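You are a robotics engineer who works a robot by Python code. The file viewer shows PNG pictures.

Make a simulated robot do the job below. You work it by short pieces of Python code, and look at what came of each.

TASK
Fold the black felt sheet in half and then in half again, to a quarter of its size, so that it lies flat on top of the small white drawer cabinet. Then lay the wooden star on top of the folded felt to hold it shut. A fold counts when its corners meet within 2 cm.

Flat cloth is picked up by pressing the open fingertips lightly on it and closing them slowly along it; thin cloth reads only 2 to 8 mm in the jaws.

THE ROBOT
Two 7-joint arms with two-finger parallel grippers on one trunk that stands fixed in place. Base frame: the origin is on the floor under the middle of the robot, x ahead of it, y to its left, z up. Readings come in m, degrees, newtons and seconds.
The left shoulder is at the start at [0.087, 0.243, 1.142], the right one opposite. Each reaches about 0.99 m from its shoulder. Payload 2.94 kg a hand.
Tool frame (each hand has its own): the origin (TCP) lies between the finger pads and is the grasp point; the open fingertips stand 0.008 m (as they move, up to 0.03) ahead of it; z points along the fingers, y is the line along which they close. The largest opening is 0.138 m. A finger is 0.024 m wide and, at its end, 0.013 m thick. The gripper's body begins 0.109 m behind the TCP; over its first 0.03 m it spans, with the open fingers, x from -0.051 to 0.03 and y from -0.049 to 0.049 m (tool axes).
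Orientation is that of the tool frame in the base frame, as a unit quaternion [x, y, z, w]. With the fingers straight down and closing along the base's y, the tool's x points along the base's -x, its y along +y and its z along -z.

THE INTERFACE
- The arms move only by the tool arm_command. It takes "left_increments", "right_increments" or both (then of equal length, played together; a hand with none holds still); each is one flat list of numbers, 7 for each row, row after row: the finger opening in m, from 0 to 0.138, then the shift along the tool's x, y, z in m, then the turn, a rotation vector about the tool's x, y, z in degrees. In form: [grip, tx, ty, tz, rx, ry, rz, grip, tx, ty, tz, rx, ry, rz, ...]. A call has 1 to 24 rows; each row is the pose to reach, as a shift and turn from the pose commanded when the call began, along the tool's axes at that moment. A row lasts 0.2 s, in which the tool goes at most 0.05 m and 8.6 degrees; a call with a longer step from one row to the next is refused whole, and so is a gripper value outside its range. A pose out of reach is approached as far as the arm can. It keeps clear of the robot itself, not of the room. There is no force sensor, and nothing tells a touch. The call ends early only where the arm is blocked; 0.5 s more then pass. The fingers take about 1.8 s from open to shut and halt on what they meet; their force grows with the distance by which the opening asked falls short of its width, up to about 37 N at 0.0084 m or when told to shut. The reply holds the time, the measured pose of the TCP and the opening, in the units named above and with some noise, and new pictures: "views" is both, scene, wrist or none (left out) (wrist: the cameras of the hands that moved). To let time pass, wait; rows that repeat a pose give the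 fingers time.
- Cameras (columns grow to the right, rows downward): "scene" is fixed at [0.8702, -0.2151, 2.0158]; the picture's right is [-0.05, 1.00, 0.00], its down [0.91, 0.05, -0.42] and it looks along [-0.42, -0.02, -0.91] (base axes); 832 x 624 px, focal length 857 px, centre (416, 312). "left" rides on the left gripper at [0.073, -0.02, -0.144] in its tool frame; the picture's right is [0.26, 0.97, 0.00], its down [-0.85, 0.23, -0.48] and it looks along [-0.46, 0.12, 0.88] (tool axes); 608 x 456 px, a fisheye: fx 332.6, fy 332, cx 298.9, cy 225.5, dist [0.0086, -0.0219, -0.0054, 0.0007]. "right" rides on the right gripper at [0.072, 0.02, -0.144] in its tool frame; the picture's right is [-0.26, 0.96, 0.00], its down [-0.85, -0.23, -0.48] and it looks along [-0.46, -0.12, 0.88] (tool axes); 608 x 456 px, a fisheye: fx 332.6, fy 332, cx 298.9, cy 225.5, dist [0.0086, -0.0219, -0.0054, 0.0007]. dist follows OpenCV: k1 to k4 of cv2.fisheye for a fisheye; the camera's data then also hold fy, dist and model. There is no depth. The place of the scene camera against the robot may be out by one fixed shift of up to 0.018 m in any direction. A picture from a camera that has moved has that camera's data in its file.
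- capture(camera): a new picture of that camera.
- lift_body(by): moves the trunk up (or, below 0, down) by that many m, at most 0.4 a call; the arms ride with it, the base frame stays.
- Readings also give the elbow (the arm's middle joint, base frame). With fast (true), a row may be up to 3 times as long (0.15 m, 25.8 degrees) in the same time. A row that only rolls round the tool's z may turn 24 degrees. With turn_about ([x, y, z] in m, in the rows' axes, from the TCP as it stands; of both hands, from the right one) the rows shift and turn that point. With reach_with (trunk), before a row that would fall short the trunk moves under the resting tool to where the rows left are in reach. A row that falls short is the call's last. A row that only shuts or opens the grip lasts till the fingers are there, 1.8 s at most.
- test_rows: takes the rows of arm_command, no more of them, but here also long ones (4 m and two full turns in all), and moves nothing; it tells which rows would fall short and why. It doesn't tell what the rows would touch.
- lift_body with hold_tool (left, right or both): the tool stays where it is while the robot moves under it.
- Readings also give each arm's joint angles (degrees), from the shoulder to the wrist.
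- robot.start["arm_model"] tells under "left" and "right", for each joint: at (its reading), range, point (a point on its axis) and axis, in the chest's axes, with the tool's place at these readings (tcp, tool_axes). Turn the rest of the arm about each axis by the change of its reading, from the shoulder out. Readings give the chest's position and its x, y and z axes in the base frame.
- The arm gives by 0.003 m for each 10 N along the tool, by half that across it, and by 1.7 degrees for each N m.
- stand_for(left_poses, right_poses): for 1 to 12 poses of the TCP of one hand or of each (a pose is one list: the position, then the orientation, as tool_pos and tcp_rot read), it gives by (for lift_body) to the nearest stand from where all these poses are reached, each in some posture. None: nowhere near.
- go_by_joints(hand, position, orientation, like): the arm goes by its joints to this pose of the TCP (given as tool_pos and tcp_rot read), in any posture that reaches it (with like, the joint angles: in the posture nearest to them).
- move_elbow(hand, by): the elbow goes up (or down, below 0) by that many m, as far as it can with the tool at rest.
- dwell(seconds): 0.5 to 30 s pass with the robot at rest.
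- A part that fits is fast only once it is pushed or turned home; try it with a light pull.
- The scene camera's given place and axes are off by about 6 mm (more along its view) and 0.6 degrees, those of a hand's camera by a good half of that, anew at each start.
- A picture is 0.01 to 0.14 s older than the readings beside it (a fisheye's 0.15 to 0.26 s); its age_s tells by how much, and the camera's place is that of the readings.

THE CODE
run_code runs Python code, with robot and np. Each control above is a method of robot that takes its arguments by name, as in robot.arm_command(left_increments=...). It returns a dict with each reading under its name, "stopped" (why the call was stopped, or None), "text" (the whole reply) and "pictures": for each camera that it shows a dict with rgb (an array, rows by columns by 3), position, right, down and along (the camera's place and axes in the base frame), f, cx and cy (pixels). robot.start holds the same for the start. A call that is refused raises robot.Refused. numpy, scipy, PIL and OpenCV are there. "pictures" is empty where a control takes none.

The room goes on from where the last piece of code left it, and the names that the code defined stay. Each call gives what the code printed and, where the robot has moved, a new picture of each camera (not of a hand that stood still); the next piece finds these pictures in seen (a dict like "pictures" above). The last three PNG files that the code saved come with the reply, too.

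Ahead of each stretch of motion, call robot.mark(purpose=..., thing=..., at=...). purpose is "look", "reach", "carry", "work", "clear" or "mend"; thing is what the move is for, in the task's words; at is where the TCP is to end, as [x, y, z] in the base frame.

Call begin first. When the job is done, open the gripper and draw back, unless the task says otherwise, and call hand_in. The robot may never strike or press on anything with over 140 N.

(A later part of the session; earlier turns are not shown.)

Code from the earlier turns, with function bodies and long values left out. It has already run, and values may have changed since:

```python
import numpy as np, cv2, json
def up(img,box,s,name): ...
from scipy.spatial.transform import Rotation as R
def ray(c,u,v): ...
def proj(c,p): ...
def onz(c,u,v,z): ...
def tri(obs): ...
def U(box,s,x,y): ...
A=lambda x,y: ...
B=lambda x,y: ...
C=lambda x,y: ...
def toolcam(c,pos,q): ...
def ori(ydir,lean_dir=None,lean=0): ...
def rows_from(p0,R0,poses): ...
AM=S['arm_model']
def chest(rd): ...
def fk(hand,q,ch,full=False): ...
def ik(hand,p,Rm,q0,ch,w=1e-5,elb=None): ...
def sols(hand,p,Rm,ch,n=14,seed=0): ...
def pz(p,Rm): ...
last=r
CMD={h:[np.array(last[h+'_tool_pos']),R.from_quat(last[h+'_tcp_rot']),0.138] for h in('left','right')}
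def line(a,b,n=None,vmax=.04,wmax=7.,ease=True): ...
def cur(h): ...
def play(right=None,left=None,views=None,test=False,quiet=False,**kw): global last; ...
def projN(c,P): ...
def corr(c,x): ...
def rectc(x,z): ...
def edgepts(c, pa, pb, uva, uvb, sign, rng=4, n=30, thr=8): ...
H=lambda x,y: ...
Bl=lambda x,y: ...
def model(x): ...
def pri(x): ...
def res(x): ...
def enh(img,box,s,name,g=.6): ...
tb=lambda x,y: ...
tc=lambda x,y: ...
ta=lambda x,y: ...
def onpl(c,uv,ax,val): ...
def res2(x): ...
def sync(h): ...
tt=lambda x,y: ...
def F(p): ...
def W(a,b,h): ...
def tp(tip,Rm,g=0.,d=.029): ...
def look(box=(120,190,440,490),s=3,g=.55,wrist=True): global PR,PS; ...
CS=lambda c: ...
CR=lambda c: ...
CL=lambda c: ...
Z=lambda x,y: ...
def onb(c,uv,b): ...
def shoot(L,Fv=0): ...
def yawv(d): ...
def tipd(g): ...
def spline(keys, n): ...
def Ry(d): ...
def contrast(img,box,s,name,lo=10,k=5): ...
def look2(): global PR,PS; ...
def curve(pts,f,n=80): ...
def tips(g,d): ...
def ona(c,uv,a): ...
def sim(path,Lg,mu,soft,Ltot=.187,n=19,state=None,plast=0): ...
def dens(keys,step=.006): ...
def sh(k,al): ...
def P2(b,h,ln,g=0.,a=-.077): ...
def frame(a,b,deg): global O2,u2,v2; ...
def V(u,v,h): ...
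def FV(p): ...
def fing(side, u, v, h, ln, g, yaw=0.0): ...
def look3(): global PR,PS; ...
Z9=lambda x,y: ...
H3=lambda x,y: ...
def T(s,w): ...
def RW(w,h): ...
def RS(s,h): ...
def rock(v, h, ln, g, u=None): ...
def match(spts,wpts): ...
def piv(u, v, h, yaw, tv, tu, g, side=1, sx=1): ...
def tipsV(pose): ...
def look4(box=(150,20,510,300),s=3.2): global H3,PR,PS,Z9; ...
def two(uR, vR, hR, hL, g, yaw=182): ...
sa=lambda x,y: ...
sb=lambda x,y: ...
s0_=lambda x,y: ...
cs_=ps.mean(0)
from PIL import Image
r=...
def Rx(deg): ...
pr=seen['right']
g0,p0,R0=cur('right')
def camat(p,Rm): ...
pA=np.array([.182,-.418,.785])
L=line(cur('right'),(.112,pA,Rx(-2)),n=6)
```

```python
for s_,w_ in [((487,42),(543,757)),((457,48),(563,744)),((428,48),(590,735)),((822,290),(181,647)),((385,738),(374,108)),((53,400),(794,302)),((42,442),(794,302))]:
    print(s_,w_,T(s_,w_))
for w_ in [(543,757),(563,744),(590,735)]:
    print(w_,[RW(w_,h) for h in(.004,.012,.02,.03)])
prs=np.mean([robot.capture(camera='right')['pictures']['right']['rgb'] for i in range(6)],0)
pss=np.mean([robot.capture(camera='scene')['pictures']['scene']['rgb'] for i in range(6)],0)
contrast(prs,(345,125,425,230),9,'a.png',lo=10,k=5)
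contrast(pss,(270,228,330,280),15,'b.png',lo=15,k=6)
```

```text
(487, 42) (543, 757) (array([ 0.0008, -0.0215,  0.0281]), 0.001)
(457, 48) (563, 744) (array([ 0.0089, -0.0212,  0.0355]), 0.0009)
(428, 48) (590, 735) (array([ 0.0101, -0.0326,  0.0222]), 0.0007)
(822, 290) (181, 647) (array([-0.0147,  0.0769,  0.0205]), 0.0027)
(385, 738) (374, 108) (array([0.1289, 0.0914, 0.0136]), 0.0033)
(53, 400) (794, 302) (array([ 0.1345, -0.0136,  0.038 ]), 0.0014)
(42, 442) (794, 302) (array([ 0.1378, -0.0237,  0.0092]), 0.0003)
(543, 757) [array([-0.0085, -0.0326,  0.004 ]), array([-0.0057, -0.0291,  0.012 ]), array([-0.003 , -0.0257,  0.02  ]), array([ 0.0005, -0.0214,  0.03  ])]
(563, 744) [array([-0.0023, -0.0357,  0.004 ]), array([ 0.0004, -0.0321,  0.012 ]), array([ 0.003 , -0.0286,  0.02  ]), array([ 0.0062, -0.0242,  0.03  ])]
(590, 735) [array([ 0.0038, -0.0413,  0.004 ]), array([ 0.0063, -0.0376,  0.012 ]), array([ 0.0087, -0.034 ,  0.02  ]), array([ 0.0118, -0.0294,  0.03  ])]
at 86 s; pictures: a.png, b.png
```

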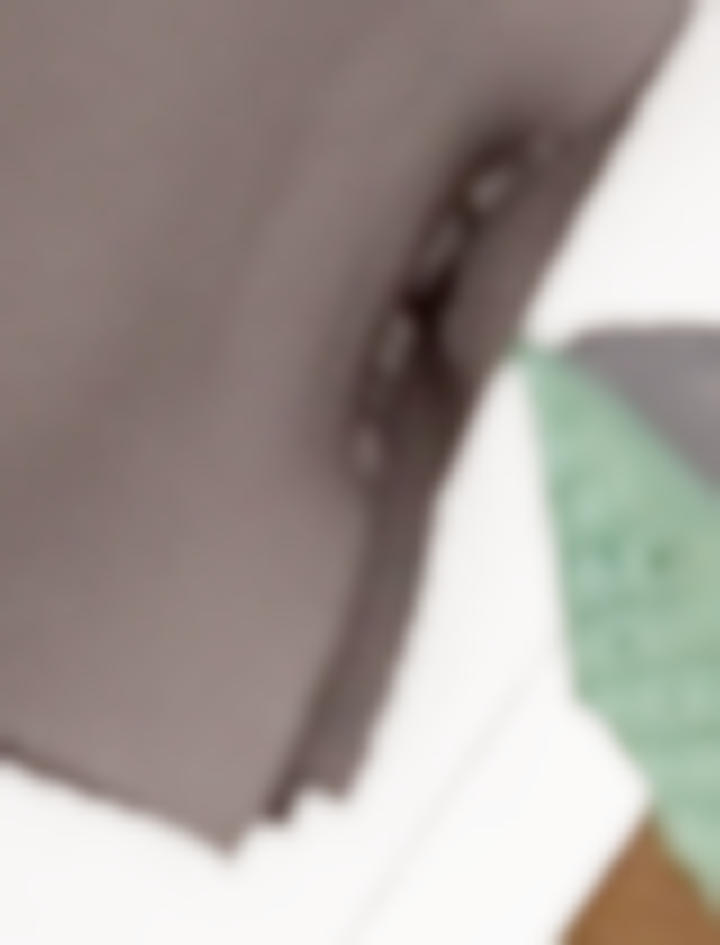

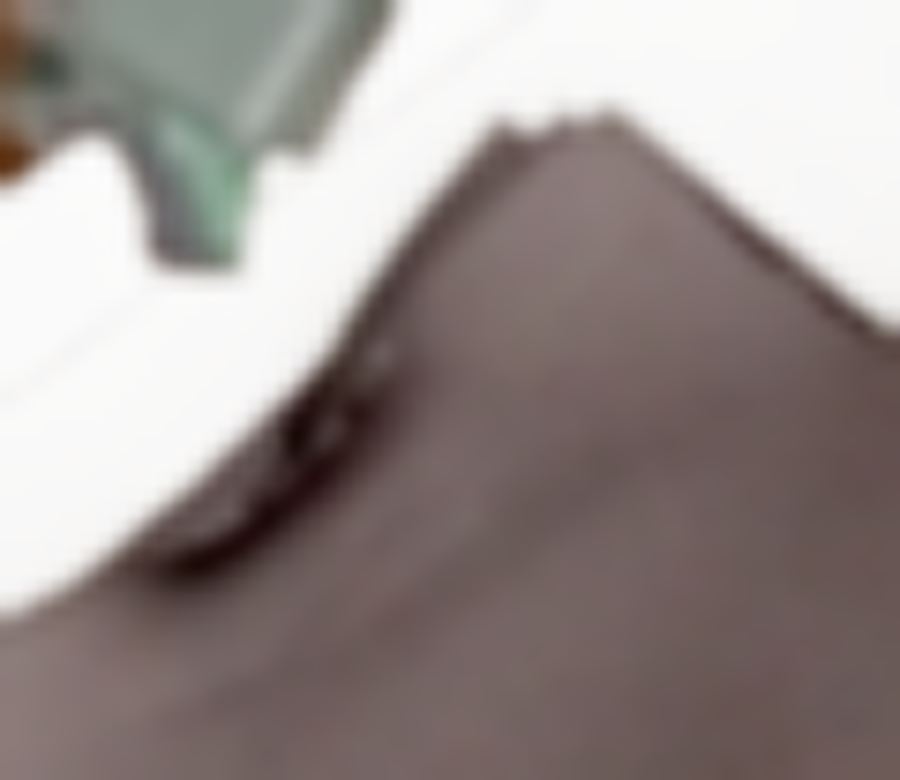

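```python
PR_A=dict(PR);PR_A['rgb']=prs;PS_A=dict(PS);PS_A['rgb']=pss
for w_ in [(650,465),(648,487),(607,553),(598,597),(590,620),(585,540),(610,490)]:
    print('lip',w_,[RW(w_,h) for h in(.018,.028)])
cs=CS(PS)
print('dresser floor corner',onz(cs,367,240,0),FV(onz(cs,367,240,0)),'wall',FV(onz(cs,10,335,0)),FV(onz(cs,260,163,0)))
star_c=np.array([.5054,-.0145,.749])
Rg=Rx(-79.8);pg=star_c+.022*yawv(-79.8)
keys=[cur('right'),(.112,np.array([.265,-.32,.885]),Rx(-22)),(.112,np.array([.38,-.187,.905]),Rx(-48)),(.112,np.array([.47,-.082,.885]),Rx(-70)),(.112,np.r_[pg[:2],.835],Rg)]
Lr=spline(keys,16)
gl,pl,Rl=cur('left')
Ll=line(cur('left'),(gl,np.array([.46,.23,1.10]),Rl),n=9);Ll+= [Ll[-1]]*(len(Lr)-len(Ll))
print(play(right=Lr,left=Ll,test=True))
q=np.array(last['right_joint angles']);ch=chest(last)
for (g,p,Rm),(g2,p2,_) in zip(Lr,Ll):
    q,e=ik('right',p,Rm,q,ch);print(p.round(3),q.round(0),round(e,4),'left',p2.round(2))
print(robot.stand_for(right_poses=[pz(np.r_[pg[:2],.77],Rg),pz(V(.062,.016,.045),Rx(-132.7))])['text'])
```

```text
lip (650, 465) [array([ 0.0804, -0.0088,  0.018 ]), array([ 0.081 , -0.0051,  0.028 ])]
lip (648, 487) [array([ 0.0752, -0.0114,  0.018 ]), array([ 0.0759, -0.0076,  0.028 ])]
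lip (607, 553) [array([ 0.0547, -0.0111,  0.018 ]), array([ 0.0562, -0.0073,  0.028 ])]
lip (598, 597) [array([ 0.0433, -0.0153,  0.018 ]), array([ 0.0451, -0.0114,  0.028 ])]
lip (590, 620) [array([ 0.0368, -0.0168,  0.018 ]), array([ 0.0389, -0.0128,  0.028 ])]
lip (585, 540) [array([ 0.055 , -0.0041,  0.018 ]), array([ 0.0564, -0.0005,  0.028 ])]
lip (610, 490) [array([ 0.0696, -0.003 ,  0.018 ]), array([0.0705, 0.0005, 0.028 ])]
dresser floor corner [-0.2588 -0.4236  0.    ] [-0.2868 -0.2351 -0.6192] wall [ 0.5606 -0.6788 -0.6192] [-0.2417 -0.6312 -0.6192]
right hand would fall short: row 2, 3, 4, 5, 6, 7, 8, 9, 10, 11, 12, 13, 14 (row 2: joint 3, 4 at its end (1 is at the shoulder); short by 0.03 m and 3.0 degrees; another posture of the arm reaches the last pose; with reach_with the robot looks for a place from which the rows are in reach)
[ 0.195 -0.403  0.808] [  61.   98. -135.  144.   18.  -43.  -87.] 0.0 left [ 0.51 -0.02  1.1 ]
[ 0.209 -0.386  0.832] [  76.   97. -147.  144.   21.  -39.  -82.] 0.016 left [0.5  0.01 1.1 ]
[ 0.226 -0.366  0.855] [  83.   94. -147.  144.   34.  -39.  -84.] 0.0334 left [0.49 0.04 1.1 ]
[ 0.245 -0.344  0.873] [  93.   88. -147.  144.   51.  -40.  -83.] 0.0425 left [0.49 0.07 1.1 ]
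[ 0.265 -0.32   0.885] [  99.   81. -147.  144.   58.  -40.  -75.] 0.0427 left [0.48 0.11 1.1 ]
[ 0.288 -0.293  0.892] [ 103.   73. -147.  144.   60.  -40.  -63.] 0.0367 left [0.47 0.15 1.1 ]
[ 0.313 -0.264  0.898] [ 107.   66. -147.  144.   59.  -38.  -48.] 0.0261 left [0.47 0.18 1.1 ]
[ 0.339 -0.234  0.902] [ 111.   60. -147.  144.   56.  -37.  -34.] 0.0113 left [0.46 0.21 1.1 ]
[ 0.366 -0.203  0.905] [ 111.   56. -142.  143.   58.  -39.  -25.] 0.0 left [0.46 0.23 1.1 ]
[ 0.391 -0.174  0.905] [ 111.   51. -137.  139.   65.  -38.  -21.] 0.0 left [0.46 0.23 1.1 ]
[ 0.417 -0.144  0.901] [ 110.   47. -133.  133.   72.  -38.  -17.] 0.0 left [0.46 0.23 1.1 ]
[ 0.441 -0.116  0.896] [ 109.   42. -130.  128.   78.  -38.  -15.] 0.0 left [0.46 0.23 1.1 ]
[ 0.463 -0.091  0.888] [ 108.   38. -127.  122.   83.  -39.  -12.] 0.0 left [0.46 0.23 1.1 ]
[ 0.481 -0.069  0.877] [ 107.   35. -125.  117.   87.  -39.  -10.] 0.0 left [0.46 0.23 1.1 ]
[ 0.496 -0.051  0.857] [ 104.   31. -124.  111.   89.  -40.   -8.] 0.0 left [0.46 0.23 1.1 ]
[ 0.509 -0.036  0.835] [ 101.   28. -124.  106.   90.  -40.   -7.] 0.0 left [0.46 0.23 1.1 ]
by: 0.0
at 86 s; pictures: scene
```

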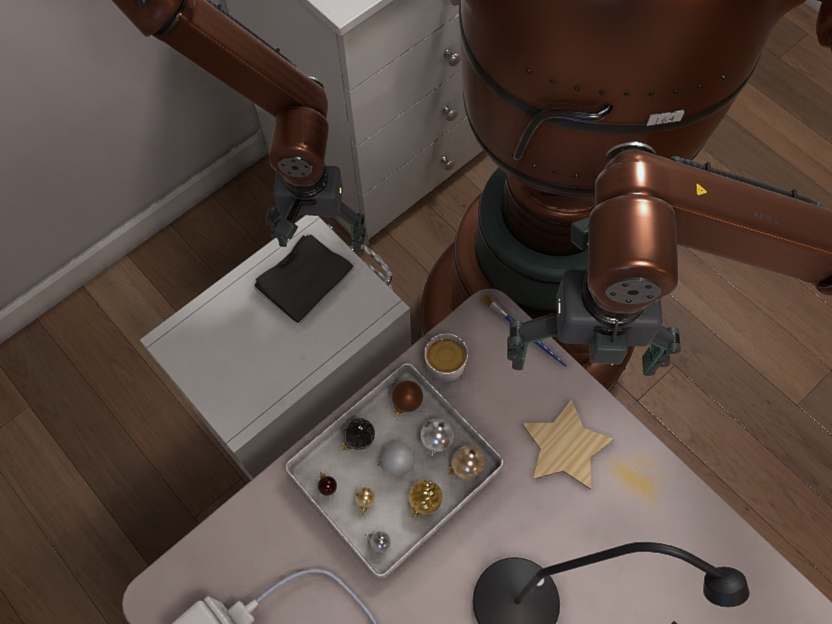

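```python
keys=[cur('right'),(.112,np.array([.30,-.405,.84]),Rx(-18)),(.112,np.array([.40,-.30,.89]),Rx(-38)),(.112,np.array([.475,-.15,.89]),Rx(-62)),(.112,np.array([.502,-.07,.872]),Rx(-74)),(.112,np.r_[pg[:2],.83],Rg)]
Lr=spline(keys,17)
Ll=line(cur('left'),(gl,np.array([.46,.23,1.10]),Rl),n=9);Ll+= [Ll[-1]]*(len(Lr)-len(Ll))
print(play(right=Lr,left=Ll,test=True))
q=np.array(last['right_joint angles']);ch=chest(last)
for (g,p,Rm),(g2,p2,_) in zip(Lr,Ll):
    q,e=ik('right',p,Rm,q,ch);print(p.round(3),q.round(0),round(e,4),'elbow',fk('right',q,ch,True)[2][3].round(2),'left',p2.round(2))
```

```text
every row is in reach
[ 0.21  -0.417  0.798] [  52.   99. -123.  141.   23.  -42.  -92.] 0.0 elbow [ 0.11 -0.61  1.33] left [ 0.51 -0.02  1.1 ]
[ 0.238 -0.415  0.811] [  57.   98. -121.  142.   32.  -43.  -93.] 0.0 elbow [ 0.11 -0.61  1.34] left [0.5  0.01 1.1 ]
[ 0.267 -0.411  0.824] [  61.   98. -119.  141.   40.  -45.  -92.] 0.0 elbow [ 0.12 -0.61  1.34] left [0.49 0.04 1.1 ]
[ 0.296 -0.406  0.838] [  65.   97. -117.  141.   48.  -48.  -91.] 0.0 elbow [ 0.14 -0.61  1.34] left [0.49 0.07 1.1 ]
[ 0.323 -0.394  0.852] [  69.   95. -114.  140.   54.  -50.  -88.] 0.0 elbow [ 0.15 -0.6   1.35] left [0.48 0.11 1.1 ]
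[ 0.349 -0.37   0.869] [  72.   91. -111.  140.   60.  -53.  -82.] 0.0 elbow [ 0.18 -0.59  1.34] left [0.47 0.15 1.1 ]
[ 0.373 -0.339  0.883] [  75.   87. -109.  139.   64.  -57.  -74.] 0.0 elbow [ 0.21 -0.58  1.34] left [0.47 0.18 1.1 ]
[ 0.396 -0.306  0.89 ] [  77.   81. -106.  138.   67.  -59.  -66.] 0.0 elbow [ 0.24 -0.57  1.34] left [0.46 0.21 1.1 ]
[ 0.416 -0.274  0.89 ] [  78.   76. -104.  135.   69.  -61.  -58.] 0.0 elbow [ 0.27 -0.55  1.33] left [0.46 0.23 1.1 ]
[ 0.435 -0.24   0.89 ] [  79.   70. -102.  132.   71.  -62.  -50.] 0.0 elbow [ 0.3  -0.52  1.32] left [0.46 0.23 1.1 ]
[ 0.452 -0.204  0.89 ] [  80.   64. -100.  129.   73.  -64.  -42.] 0.0 elbow [ 0.33 -0.5   1.31] left [0.46 0.23 1.1 ]
[ 0.467 -0.169  0.89 ] [ 81.  59. -99. 126.  75. -65. -35.] 0.0 elbow [ 0.35 -0.47  1.3 ] left [0.46 0.23 1.1 ]
[ 0.481 -0.135  0.889] [ 81.  53. -97. 122.  76. -66. -28.] 0.0 elbow [ 0.37 -0.44  1.29] left [0.46 0.23 1.1 ]
[ 0.493 -0.101  0.883] [ 81.  48. -96. 117.  77. -67. -23.] 0.0 elbow [ 0.39 -0.41  1.28] left [0.46 0.23 1.1 ]
[ 0.501 -0.073  0.873] [ 81.  43. -96. 113.  77. -67. -17.] 0.0 elbow [ 0.4  -0.39  1.27] left [0.46 0.23 1.1 ]
[ 0.506 -0.052  0.856] [ 80.  39. -96. 109.  77. -67. -14.] 0.0 elbow [ 0.41 -0.37  1.25] left [0.46 0.23 1.1 ]
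[ 0.509 -0.036  0.83 ] [ 78.  35. -96. 105.  75. -66. -11.] 0.0 elbow [ 0.41 -0.35  1.23] left [0.46 0.23 1.1 ]
at 86 s; pictures: scene
```

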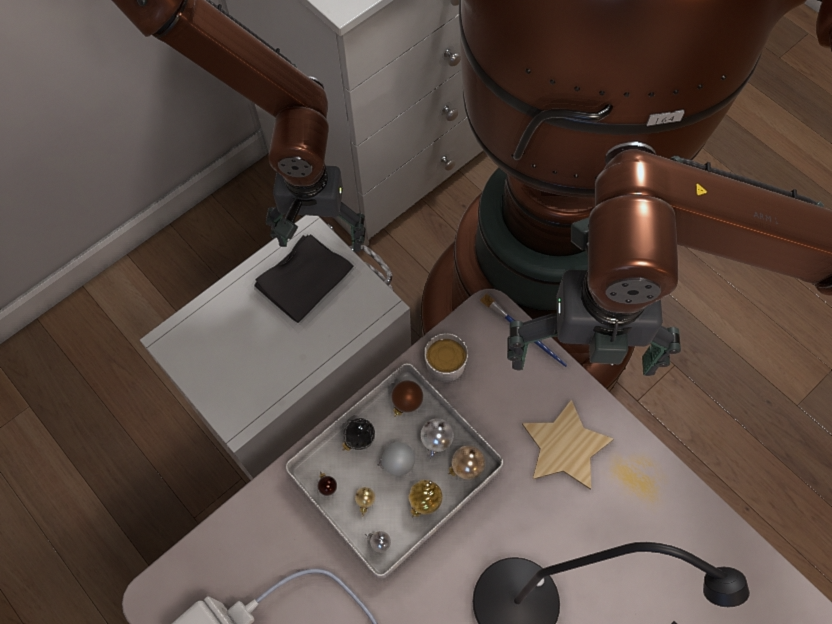

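```python
PL_0=seen['left'];PS_0=seen['scene']
robot.mark(purpose='reach',thing='wooden star',at=[float(pg[0]),float(pg[1]),.772])
play(right=Lr,left=Ll)
prB=[robot.capture(camera='right')['pictures']['right'] for i in range(3)]
PR_B=dict(prB[0]);PR_B['rgb']=np.mean([p['rgb'] for p in prB],0).astype(np.uint8)
enh(PR_B['rgb'],(160,20,460,300),3.2,'a.png',g=.8)
```

```text
right t 90.4 pos [ 0.5077 -0.0361  0.8308] err mm [-1.6  0.1  0.8] rot err [-0.26  0.22  0.19] grip 0.1118 q [78.3, 35.1, -95.9, 105.5, 75.0, -67.0, -10.8]
left t 90.4 pos [0.4595 0.2314 1.1031] err mm [-0.5  1.4  3.1] rot err [-0.   -0.11 -0.11] grip 0.138 q [72.0, 72.5, -52.9, 132.3, 99.8, -96.0, 76.2]
at 90 s; pictures: scene, right, left, a.png
```

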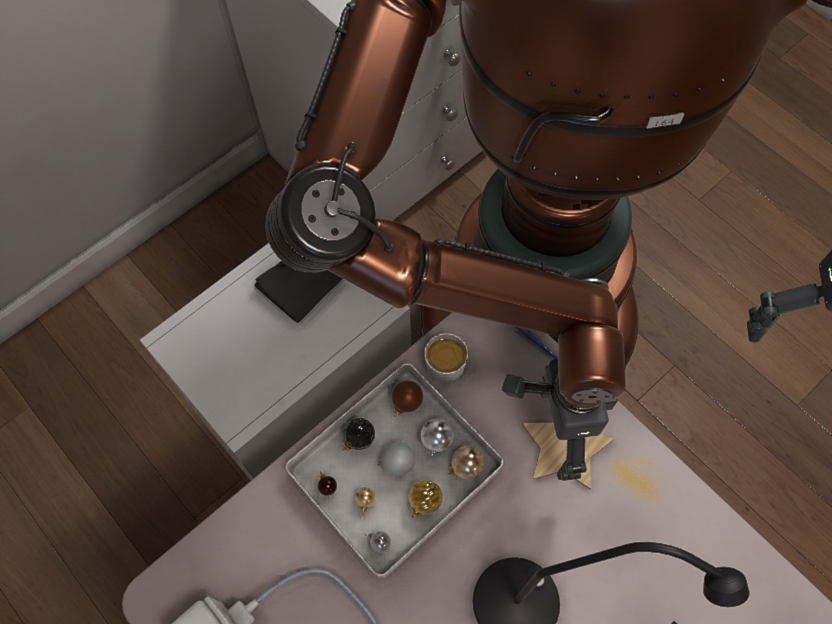

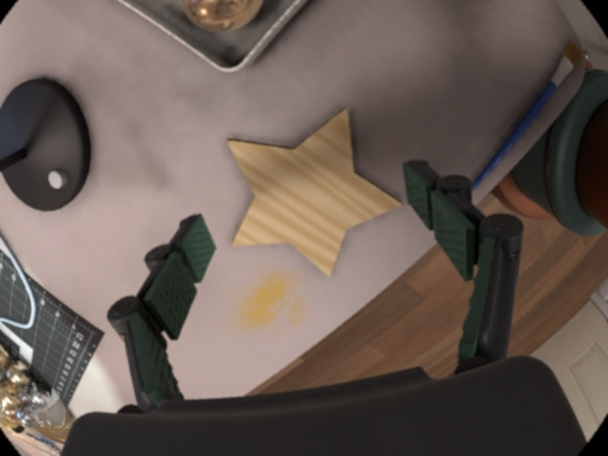

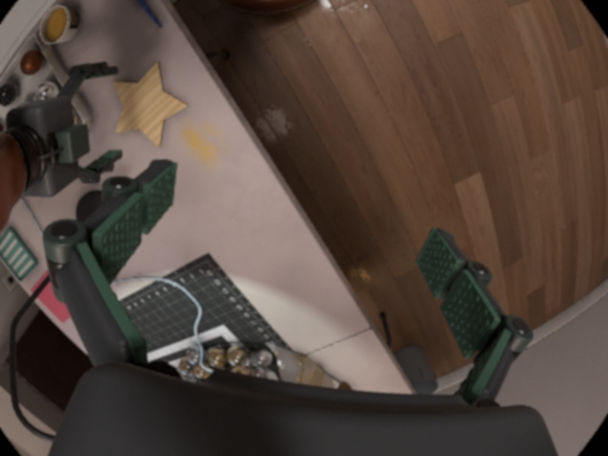

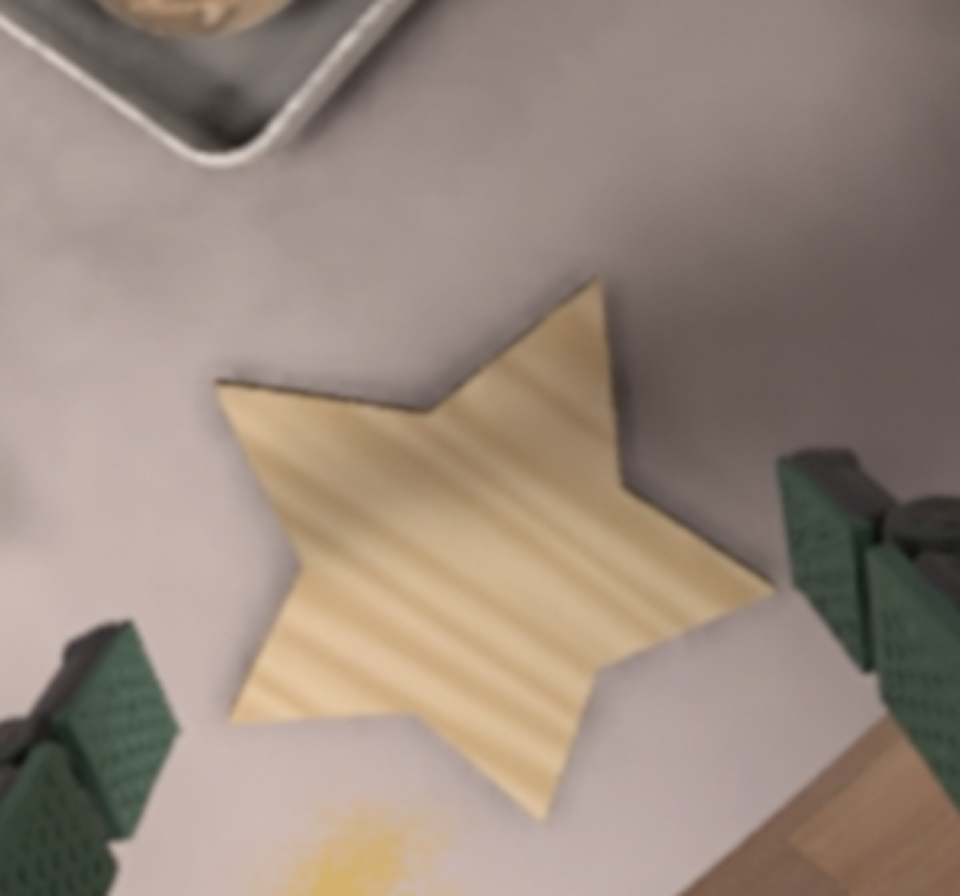

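```python
cr=CR(PR_B)
B=lambda x,y:U((160,20),3.2,x,y)
pts_px=[(214,383),(598,281),(777,591),(543,822),(228,722)]
nts_px=[(428,414),(622,487),(596,669),(418,714),(301,566)]
for z in(.745,.749,.753):
    Pp=np.array([onz(cr,*B(*p),z) for p in pts_px]);Nn=np.array([onz(cr,*B(*p),z) for p in nts_px])
    c=(Pp.mean(0)+Nn.mean(0))/2
    print(z,'c',c.round(4),'Ro',np.linalg.norm(Pp-c,axis=1).round(4),'Ri',np.linalg.norm(Nn-c,axis=1).round(4))
    print('  ang',np.degrees(np.arctan2(*(Pp-c)[:,1::-1].T)).round(1),np.degrees(np.arctan2(*(Nn-c)[:,1::-1].T)).round(1))
plB=[robot.capture(camera='left')['pictures']['left'] for i in range(4)]
PL_B=dict(plB[0]);PL_B['rgb']=np.mean([p['rgb'] for p in plB],0).astype(np.uint8)
enh(PL_B['rgb'],(100,50,200,160),9,'a.png',g=.7)
enh(PS_0['rgb'],(515,390,625,500),9,'b.png',g=.8)
```

```text
0.745 c [ 0.5054 -0.0114  0.745 ] Ro [0.074  0.0735 0.0737 0.0739 0.0739] Ri [0.0399 0.0401 0.0393 0.0401 0.0403]
  ang [ -43.4 -115.2  172.9  100.8   28.8] [ -79.6 -151.3  136.2   66.1   -7.6]
0.749 c [ 0.5053 -0.0131  0.749 ] Ro [0.0727 0.0723 0.0724 0.0726 0.0726] Ri [0.0392 0.0394 0.0386 0.0394 0.0396]
  ang [ -43.4 -115.2  172.9  100.8   28.8] [ -79.6 -151.3  136.2   66.1   -7.6]
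0.753 c [ 0.5053 -0.0149  0.753 ] Ro [0.0714 0.071  0.0711 0.0713 0.0714] Ri [0.0385 0.0387 0.0379 0.0387 0.0389]
  ang [ -43.4 -115.2  172.9  100.8   28.8] [ -79.6 -151.3  136.2   66.1   -7.6]
at 90 s; pictures: a.png, b.png
```

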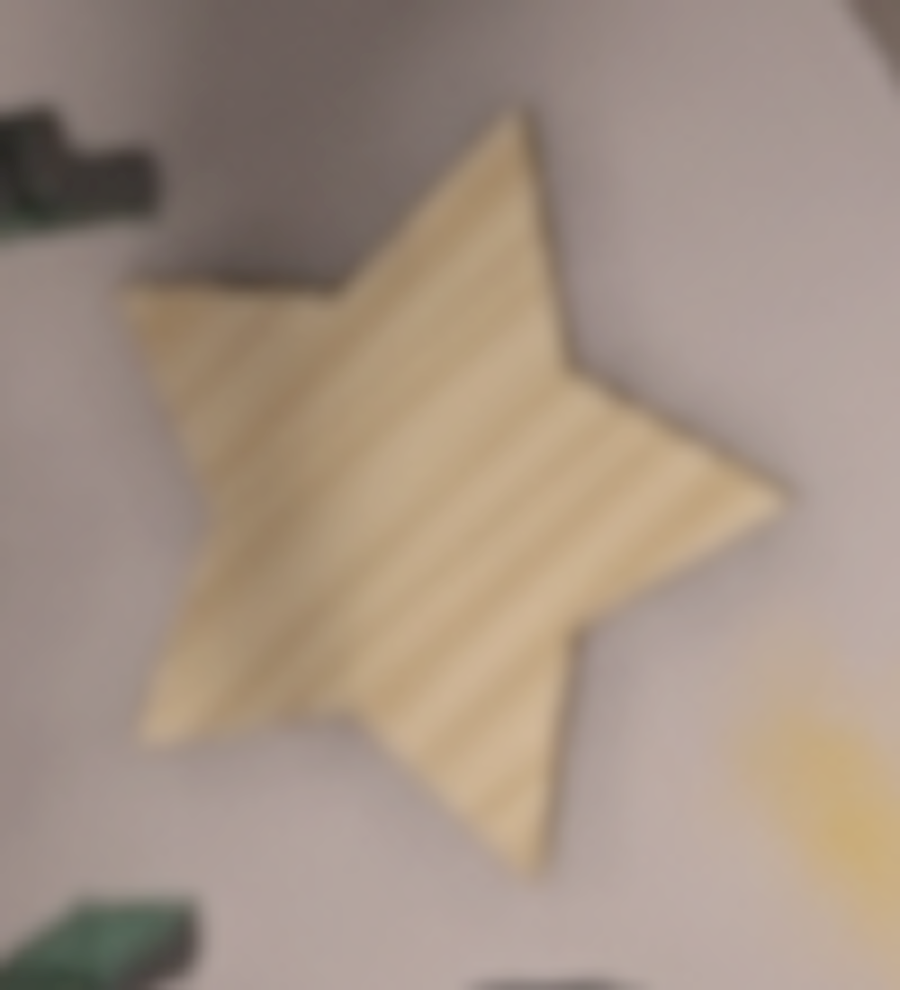

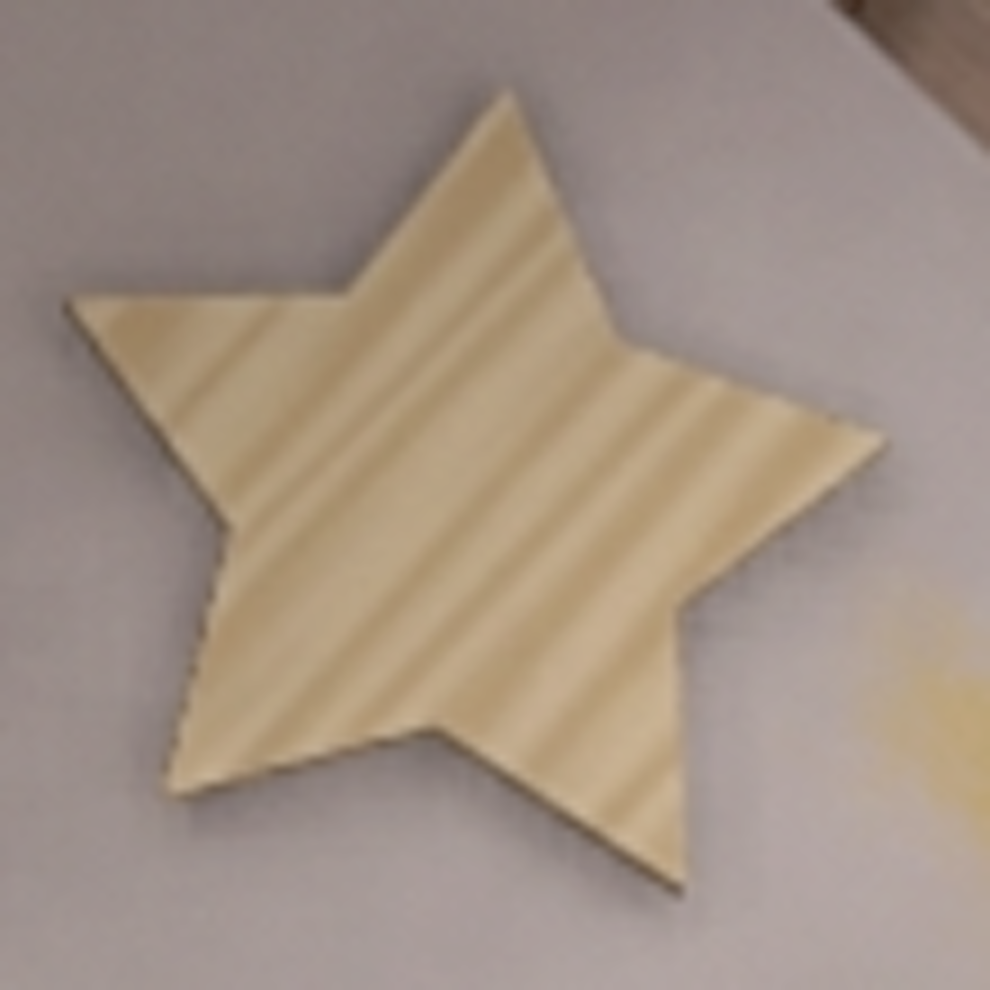

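```python
Lp=lambda x,y:U((100,50),9,x,y);Sp=lambda x,y:U((515,390),9,x,y)
# order: points at -43,-115,173,101,29 ; notches -80,-151,136,66,-8
l_p=[(135,750),(115,288),(520,98),(797,500),(533,888)];l_n=[(217,520),(343,296),(568,370),(570,632),(345,708)]
s_p=[(165,797),(66,296),(508,82),(892,436),(687,888)];s_n=[(233,522),(347,295),(620,340),(675,607),(435,723)]
cl=CL(PL_B);cs=CS(PS_0)
for name,use in [('R+L',(0,1)),('R+S',(0,2)),('L+S',(1,2)),('all',(0,1,2))]:
    out=[]
    for a,b,c_ in zip(pts_px+nts_px,l_p+l_n,s_p+s_n):
        ob=[(cr,*B(*a)),(cl,*Lp(*b)),(cs,*Sp(*c_))]
        p,res=tri([ob[i] for i in use]);out.append(np.r_[p,max(res)])
    out=np.array(out);print(name,out.mean(0).round(4),'z',out[:,2].round(4))
for nm,c_,f,pp,nn in[('S',cs,Sp,s_p,s_n),('L',cl,Lp,l_p,l_n)]:
    Pp=np.array([onz(c_,*f(*p),.749) for p in pp]);Nn=np.array([onz(c_,*f(*p),.749) for p in nn]);c=(Pp.mean(0)+Nn.mean(0))/2
    print(nm,c.round(4),np.linalg.norm(Pp-c,axis=1).mean(),np.linalg.norm(Nn-c,axis=1).mean())
# table point: brush tip / paint stain are on the table top
print([tipd(g) for g in(.078,.08,.09,.1,.112)])
```

```text
R+L [ 0.5055 -0.013   0.7494  0.0007] z [0.7517 0.7508 0.7474 0.7469 0.7496 0.7497 0.7483 0.7479 0.7498 0.7515]
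R+S [ 0.506  -0.0151  0.7523  0.001 ] z [0.7472 0.7594 0.7562 0.7499 0.7481 0.7532 0.755  0.753  0.7505 0.7507]
L+S [ 0.5056 -0.0145  0.7477  0.0009] z [0.7492 0.7475 0.7465 0.747  0.749  0.7489 0.7458 0.7469 0.747  0.749 ]
all [ 0.5055 -0.0139  0.7488  0.0017] z [0.7497 0.7494 0.7476 0.7474 0.749  0.7496 0.7476 0.7481 0.7489 0.7504]
S [ 0.5053 -0.0154  0.749 ] 0.07449875538240283 0.03958514241484959
L [ 0.506  -0.0133  0.749 ] 0.07499950581269292 0.03991118058959352
[np.float64(0.026386273190298987), np.float64(0.026056315693962065), np.float64(0.02416646586316233), np.float64(0.02185057965343308), np.float64(0.0184428877022476)]
at 90 s; pictures: none, as the robot has not moved
```

```python
star_c=np.array([.5056,-.0126,.748]);Rg=Rx(-79.4);pg=star_c+.0225*yawv(-79.4)+np.array([.0008,0,0]);pg[2]=.768
L=line(cur('right'),(.096,pg,Rg),n=4)
L+=[(.088,pg,Rg),(.066,pg,Rg)]
robot.mark(purpose='reach',thing='wooden star',at=[float(v) for v in pg])
play(right=L)
pr=robot.capture(camera='right')['pictures']['right'];enh(pr['rgb'],(150,100,460,370),3,'a.png',g=.8)
```

```text
right t 92.6 pos [ 0.5086 -0.0352  0.7693] err mm [-1.9 -0.5  1.3] rot err [ 0.09 -0.07  0.27] grip 0.0819 q [73.5, 31.1, -99.1, 98.8, 70.4, -62.6, -12.4]
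at 93 s; pictures: scene, right, a.png
```

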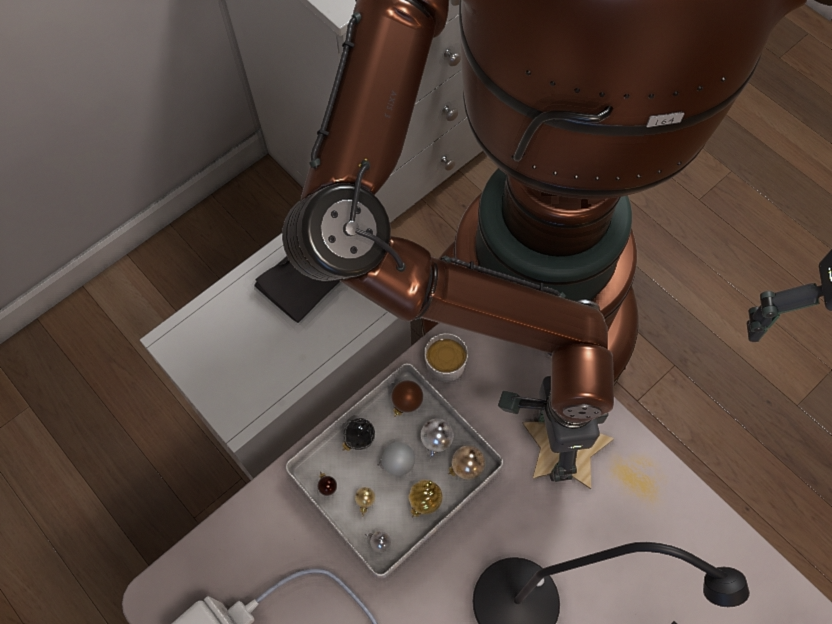

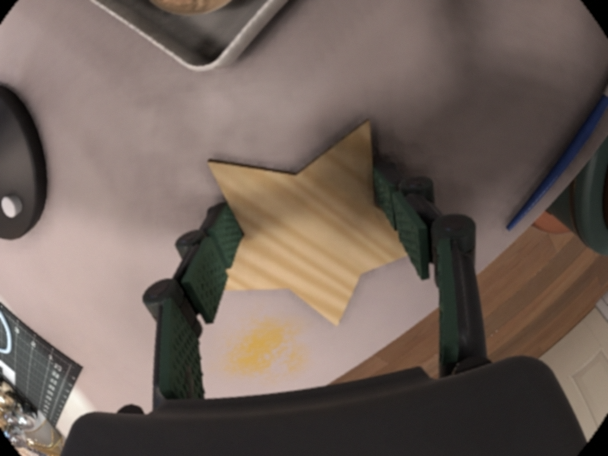

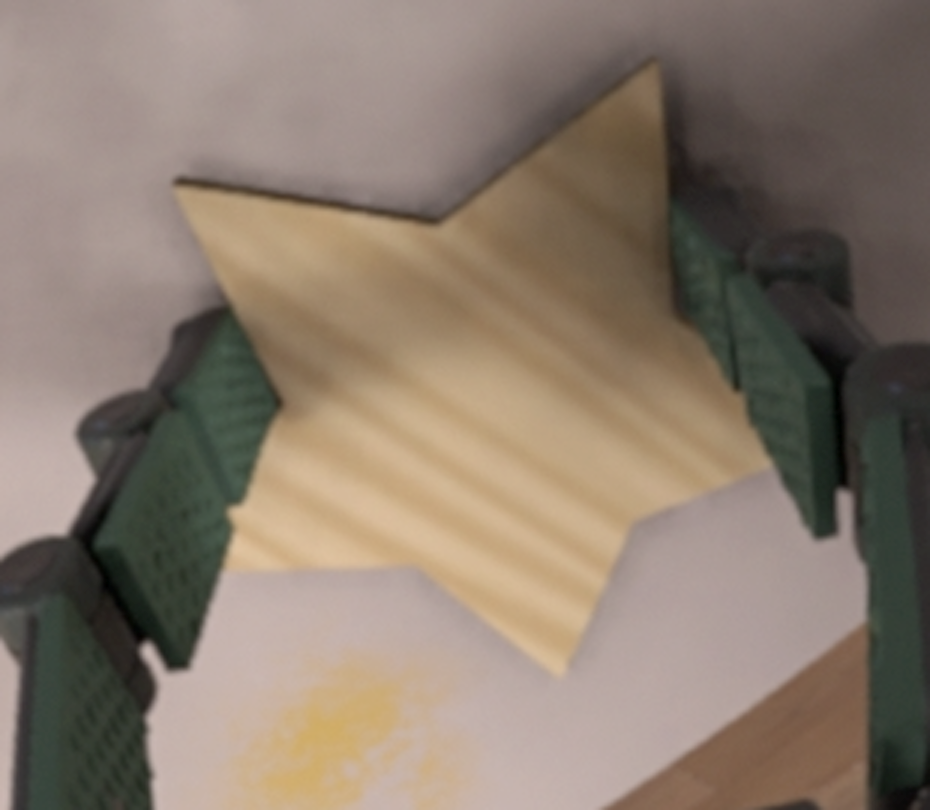

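```python
PR_C=pr;cC=CR(pr);C_=lambda x,y:U((150,100),3,x,y)
c_p={0:(172,184),1:(655,61),3:(562,679)};c_n={0:(438,224),2:(632,524),3:(417,568)}
obsB=[pts_px[i] for i in c_p]+[nts_px[i] for i in c_n];obsC=list(c_p.values())+list(c_n.values())
from scipy.spatial.distance import pdist
for z in(.742,.745,.748,.751):
    a=np.array([onz(cr,*B(*p),z) for p in obsB]);b=np.array([onz(cC,*C_(*p),z) for p in obsC])
    print(z,'size ratio',(pdist(b).sum()/pdist(a).sum()).round(4),'shift',(b-a).mean(0).round(4))
mp=np.array(last['right_tool_pos']);print('tips z',mp[2]-tipd(.082))
```

```text
0.742 size ratio 1.0062 shift [-0.0005 -0.      0.    ]
0.745 size ratio 1.0013 shift [-0.0004 -0.0005  0.    ]
0.748 size ratio 0.9963 shift [-0.0004 -0.0009  0.    ]
0.751 size ratio 0.9911 shift [-0.0004 -0.0014  0.    ]
tips z 0.7435893218813452
at 93 s; pictures: none, as the robot has not moved
```

```python
prC=[robot.capture(camera='right')['pictures']['right'] for i in range(6)]
imC=np.mean([p['rgb'] for p in prC],0).astype(np.uint8)
mR=R.from_quat(last['right_tcp_rot'])
def tpx(pt): return proj(cC,mp+mR.apply(pt))
def panel(img,g,depths=(0,)):
    outs=[]
    for sy,box in((-1,(185,185,255,255)),(1,(350,140,420,210))):
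        x0,y0,x1,y1=box;s=7
        im=cv2.resize(img[y0:y1,x0:x1],None,fx=s,fy=s,interpolation=cv2.INTER_CUBIC)
        im=np.ascontiguousarray((255*(im/255.)**.6).astype(np.uint8))
        for d in depths:
            for sx in(1,-1):
                u=tpx([sx*.012,sy*g/2,tipd(g)-d]);u=((u-[x0,y0]+.5)*s)
                cv2.circle(im,tuple(int(round(v)) for v in u),2,(255,0,0) if d==0 else (0,0,255),-1)
        outs.append(im)
    return np.hstack(outs)
im94=np.array(Image.open('right.png'))
Image.fromarray(np.vstack([panel(PR_B['rgb'],.1118),panel(im94,.094)])).save('a.png')
Image.fromarray(panel(imC,.0819,(0,.003,.006,.009))).save('b.png')
```

```text
at 93 s; pictures: a.png, b.png
```

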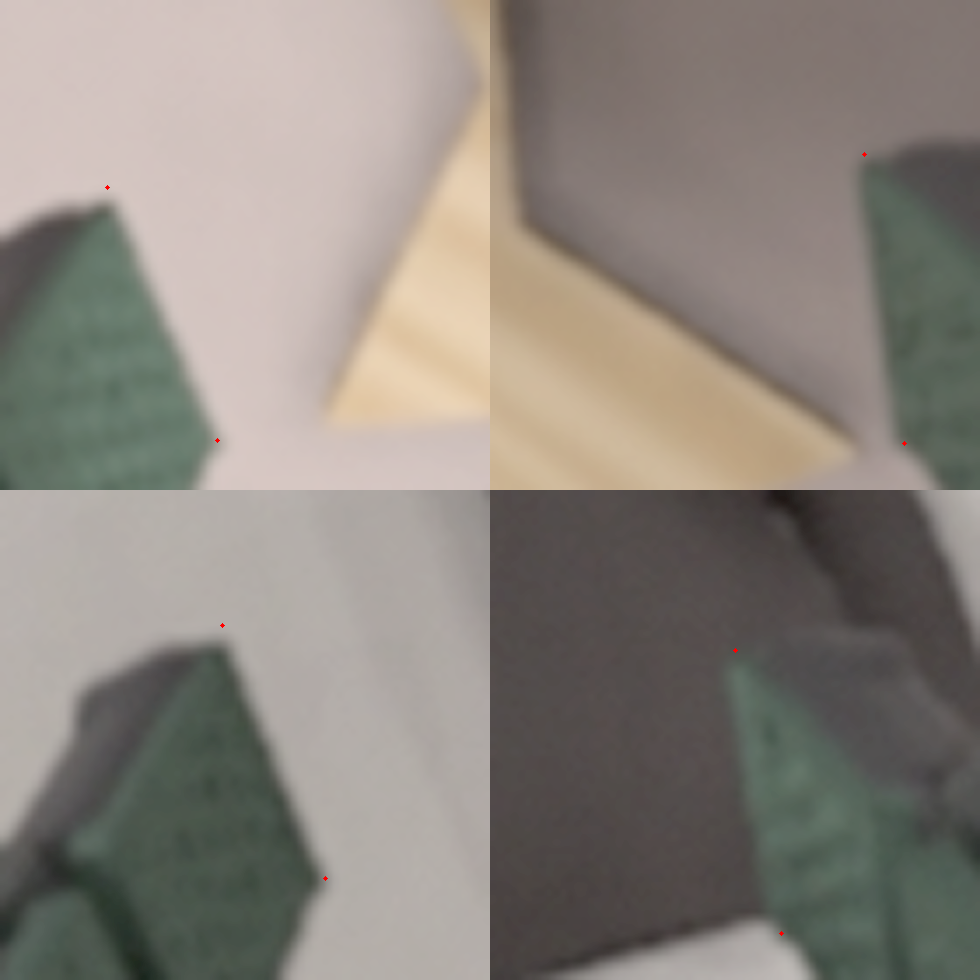

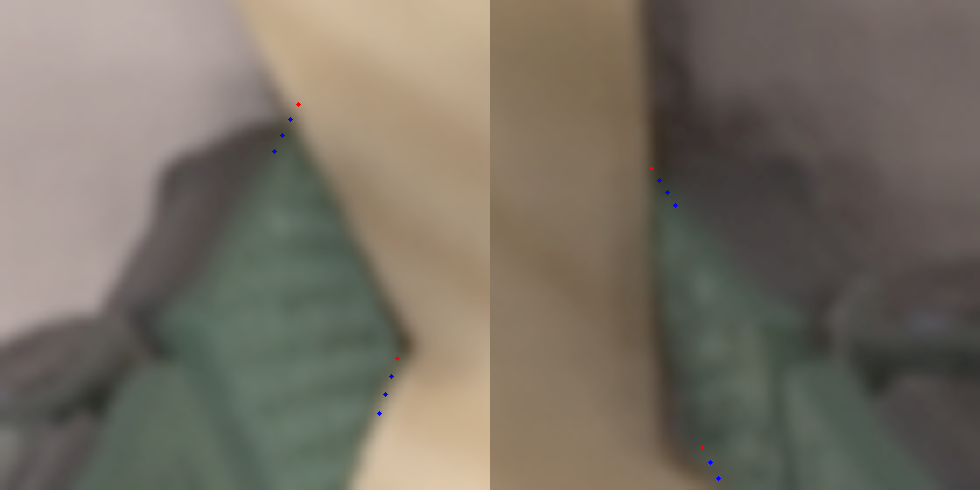

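```python
g,p,Rm=cur('right')
robot.mark(purpose='carry',thing='wooden star',at=[float(v) for v in V(.062,.016,.045)])
play(right=[(g,p+[0,0,dz],Rm) for dz in(.008,.028,.052)])
prD=[robot.capture(camera='right')['pictures']['right'] for i in range(2)]
enh(prD[-1]['rgb'],(150,100,460,370),3,'a.png',g=.8)
```

```text
right t 93.9 pos [ 0.5086 -0.0356  0.8202] err mm [-1.9 -0.9  0.2] rot err [ 0.09 -0.07  0.27] grip 0.0819 q [77.1, 34.5, -96.3, 104.5, 73.7, -66.2, -11.5]
at 94 s; pictures: scene, right, a.png
```

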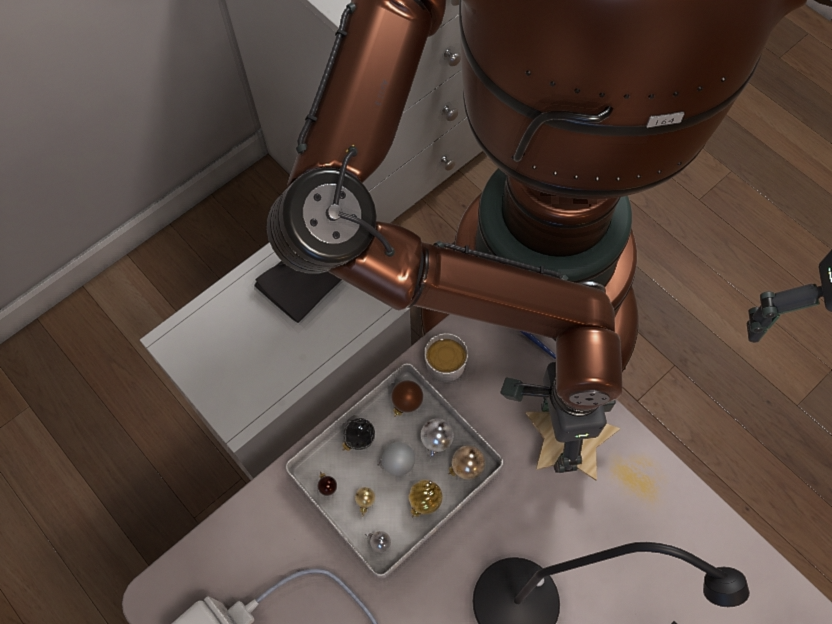

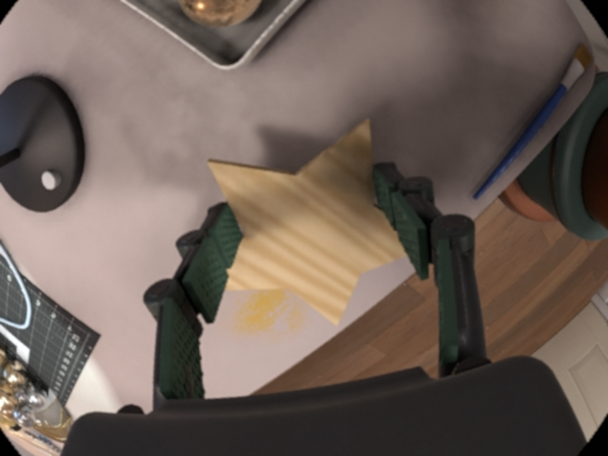

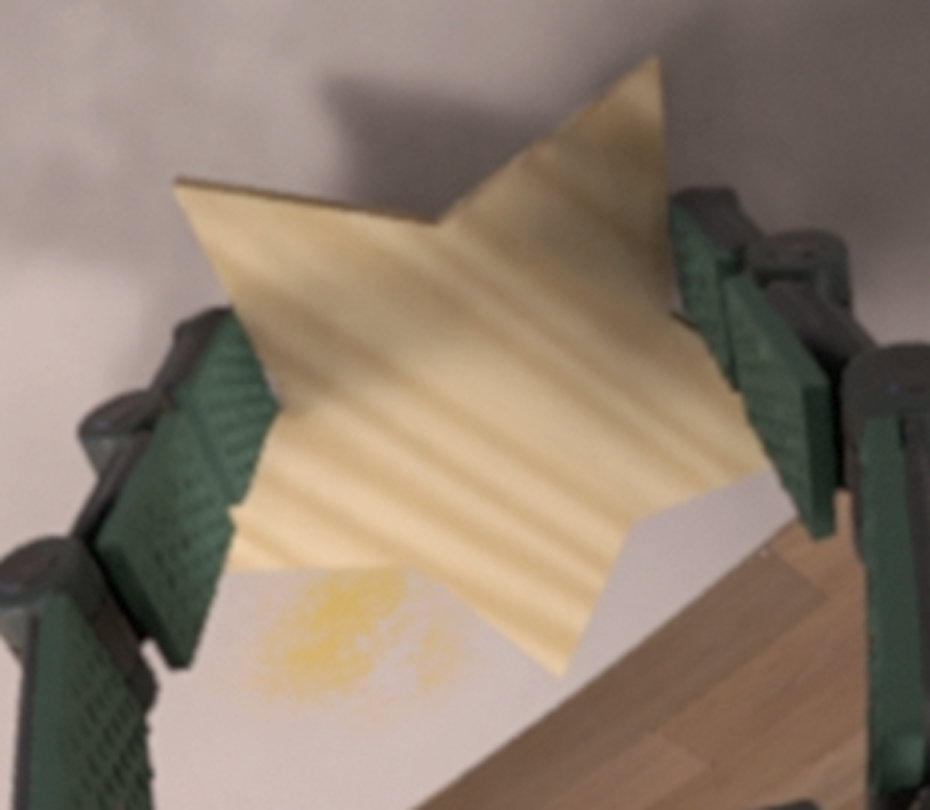

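```python
yawV=np.degrees(np.arctan2(u2[1],u2[0]));print(yawV)
Rp=Rx(yawV-90)
ph=V(.064,.032,.105)
g=cur('right')[0]
keys=[cur('right'),(g,np.array([.50,-.075,.875]),Rx(-82)),(g,np.array([.475,-.16,.895]),Rx(-90)),(g,np.array([.40,-.305,.89]),Rx(-104)),(g,np.array([.30,-.41,.84]),Rx(-118)),(g,np.array([.215,-.458,.775]),Rx(-128)),(g,ph,Rp)]
Lr=spline(keys,19)
t=play(right=Lr,test=True);print(t)
q=np.array(last['right_joint angles']);ch=chest(last)
for (g_,p,Rm) in Lr:
    q,e=ik('right',p,Rm,q,ch);tips=[p+Rm.apply([-.0225+.075*np.cos(a),.075*np.sin(a),.03]) for a in np.radians([36,108,180,252,324])]
    print(p.round(3),q.round(0),round(e,4),'star z',round(p[2]-.03,3),'max b',round(max(F(x)[1] for x in tips),3))
if t.startswith('every'):
    play(right=Lr)
    look4(box=(150,20,460,300),s=3.2)
```

```text
-42.70711863291852
every row is in reach
[ 0.507 -0.048  0.847] [ 79.  38. -95. 108.  75. -68. -10.] 0.0 star z 0.817 max b 0.58
[ 0.502 -0.067  0.869] [ 80.  42. -94. 112.  77. -68.  -9.] 0.0 star z 0.839 max b 0.564
[ 0.496 -0.091  0.882] [ 80.  46. -94. 116.  77. -69.  -8.] 0.0 star z 0.852 max b 0.542
[ 0.487 -0.123  0.891] [ 80.  51. -94. 120.  77. -69.  -6.] 0.0 star z 0.861 max b 0.512
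[ 0.476 -0.158  0.895] [ 79.  57. -94. 124.  76. -68.  -4.] 0.0 star z 0.865 max b 0.479
[ 0.462 -0.192  0.895] [ 77.  62. -95. 128.  74. -67.  -3.] 0.0 star z 0.865 max b 0.445
[ 0.446 -0.226  0.894] [ 76.  68. -96. 131.  72. -66.  -2.] 0.0 star z 0.864 max b 0.407
[ 0.428 -0.261  0.893] [ 74.  74. -97. 134.  71. -65.  -1.] 0.0 star z 0.863 max b 0.369
[ 0.408 -0.293  0.891] [ 72.  79. -98. 137.  69. -63.  -1.] 0.0 star z 0.861 max b 0.335
[ 0.386 -0.324  0.887] [ 69.  85. -99. 139.  66. -61.   0.] 0.0 star z 0.857 max b 0.301
[ 0.362 -0.353  0.877] [  66.   89. -101.  140.   62.  -58.    1.] 0.0 star z 0.847 max b 0.266
[ 0.336 -0.379  0.862] [  62.   93. -103.  141.   58.  -55.    3.] 0.0 star z 0.832 max b 0.232
[ 0.31  -0.402  0.846] [  58.   96. -105.  141.   53.  -51.    6.] 0.0 star z 0.816 max b 0.199
[ 0.284 -0.421  0.83 ] [  54.   99. -107.  140.   47.  -47.    9.] 0.0 star z 0.8 max b 0.169
[ 0.258 -0.438  0.812] [  49.  100. -108.  139.   41.  -43.   13.] 0.0 star z 0.782 max b 0.139
[ 0.233 -0.451  0.792] [  44.  100. -110.  137.   34.  -39.   18.] 0.0 star z 0.762 max b 0.113
[ 0.212 -0.459  0.771] [  40.   99. -110.  135.   27.  -36.   25.] 0.0 star z 0.741 max b 0.094
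[ 0.195 -0.463  0.748] [  35.   97. -110.  131.   20.  -34.   31.] 0.0 star z 0.718 max b 0.079
[ 0.18  -0.465  0.724] [  30.   94. -109.  128.   15.  -33.   38.] 0.0 star z 0.694 max b 0.067
right t 98.3 pos [ 0.1814 -0.4659  0.723 ] err mm [ 1.2 -0.6 -1.2] rot err [ 0.06  0.15 -0.01] grip 0.0819 q [31.4, 94.0, -110.0, 127.5, 15.1, -32.9, 37.7]
at 98 s; pictures: scene, right, a.png, b.png
```

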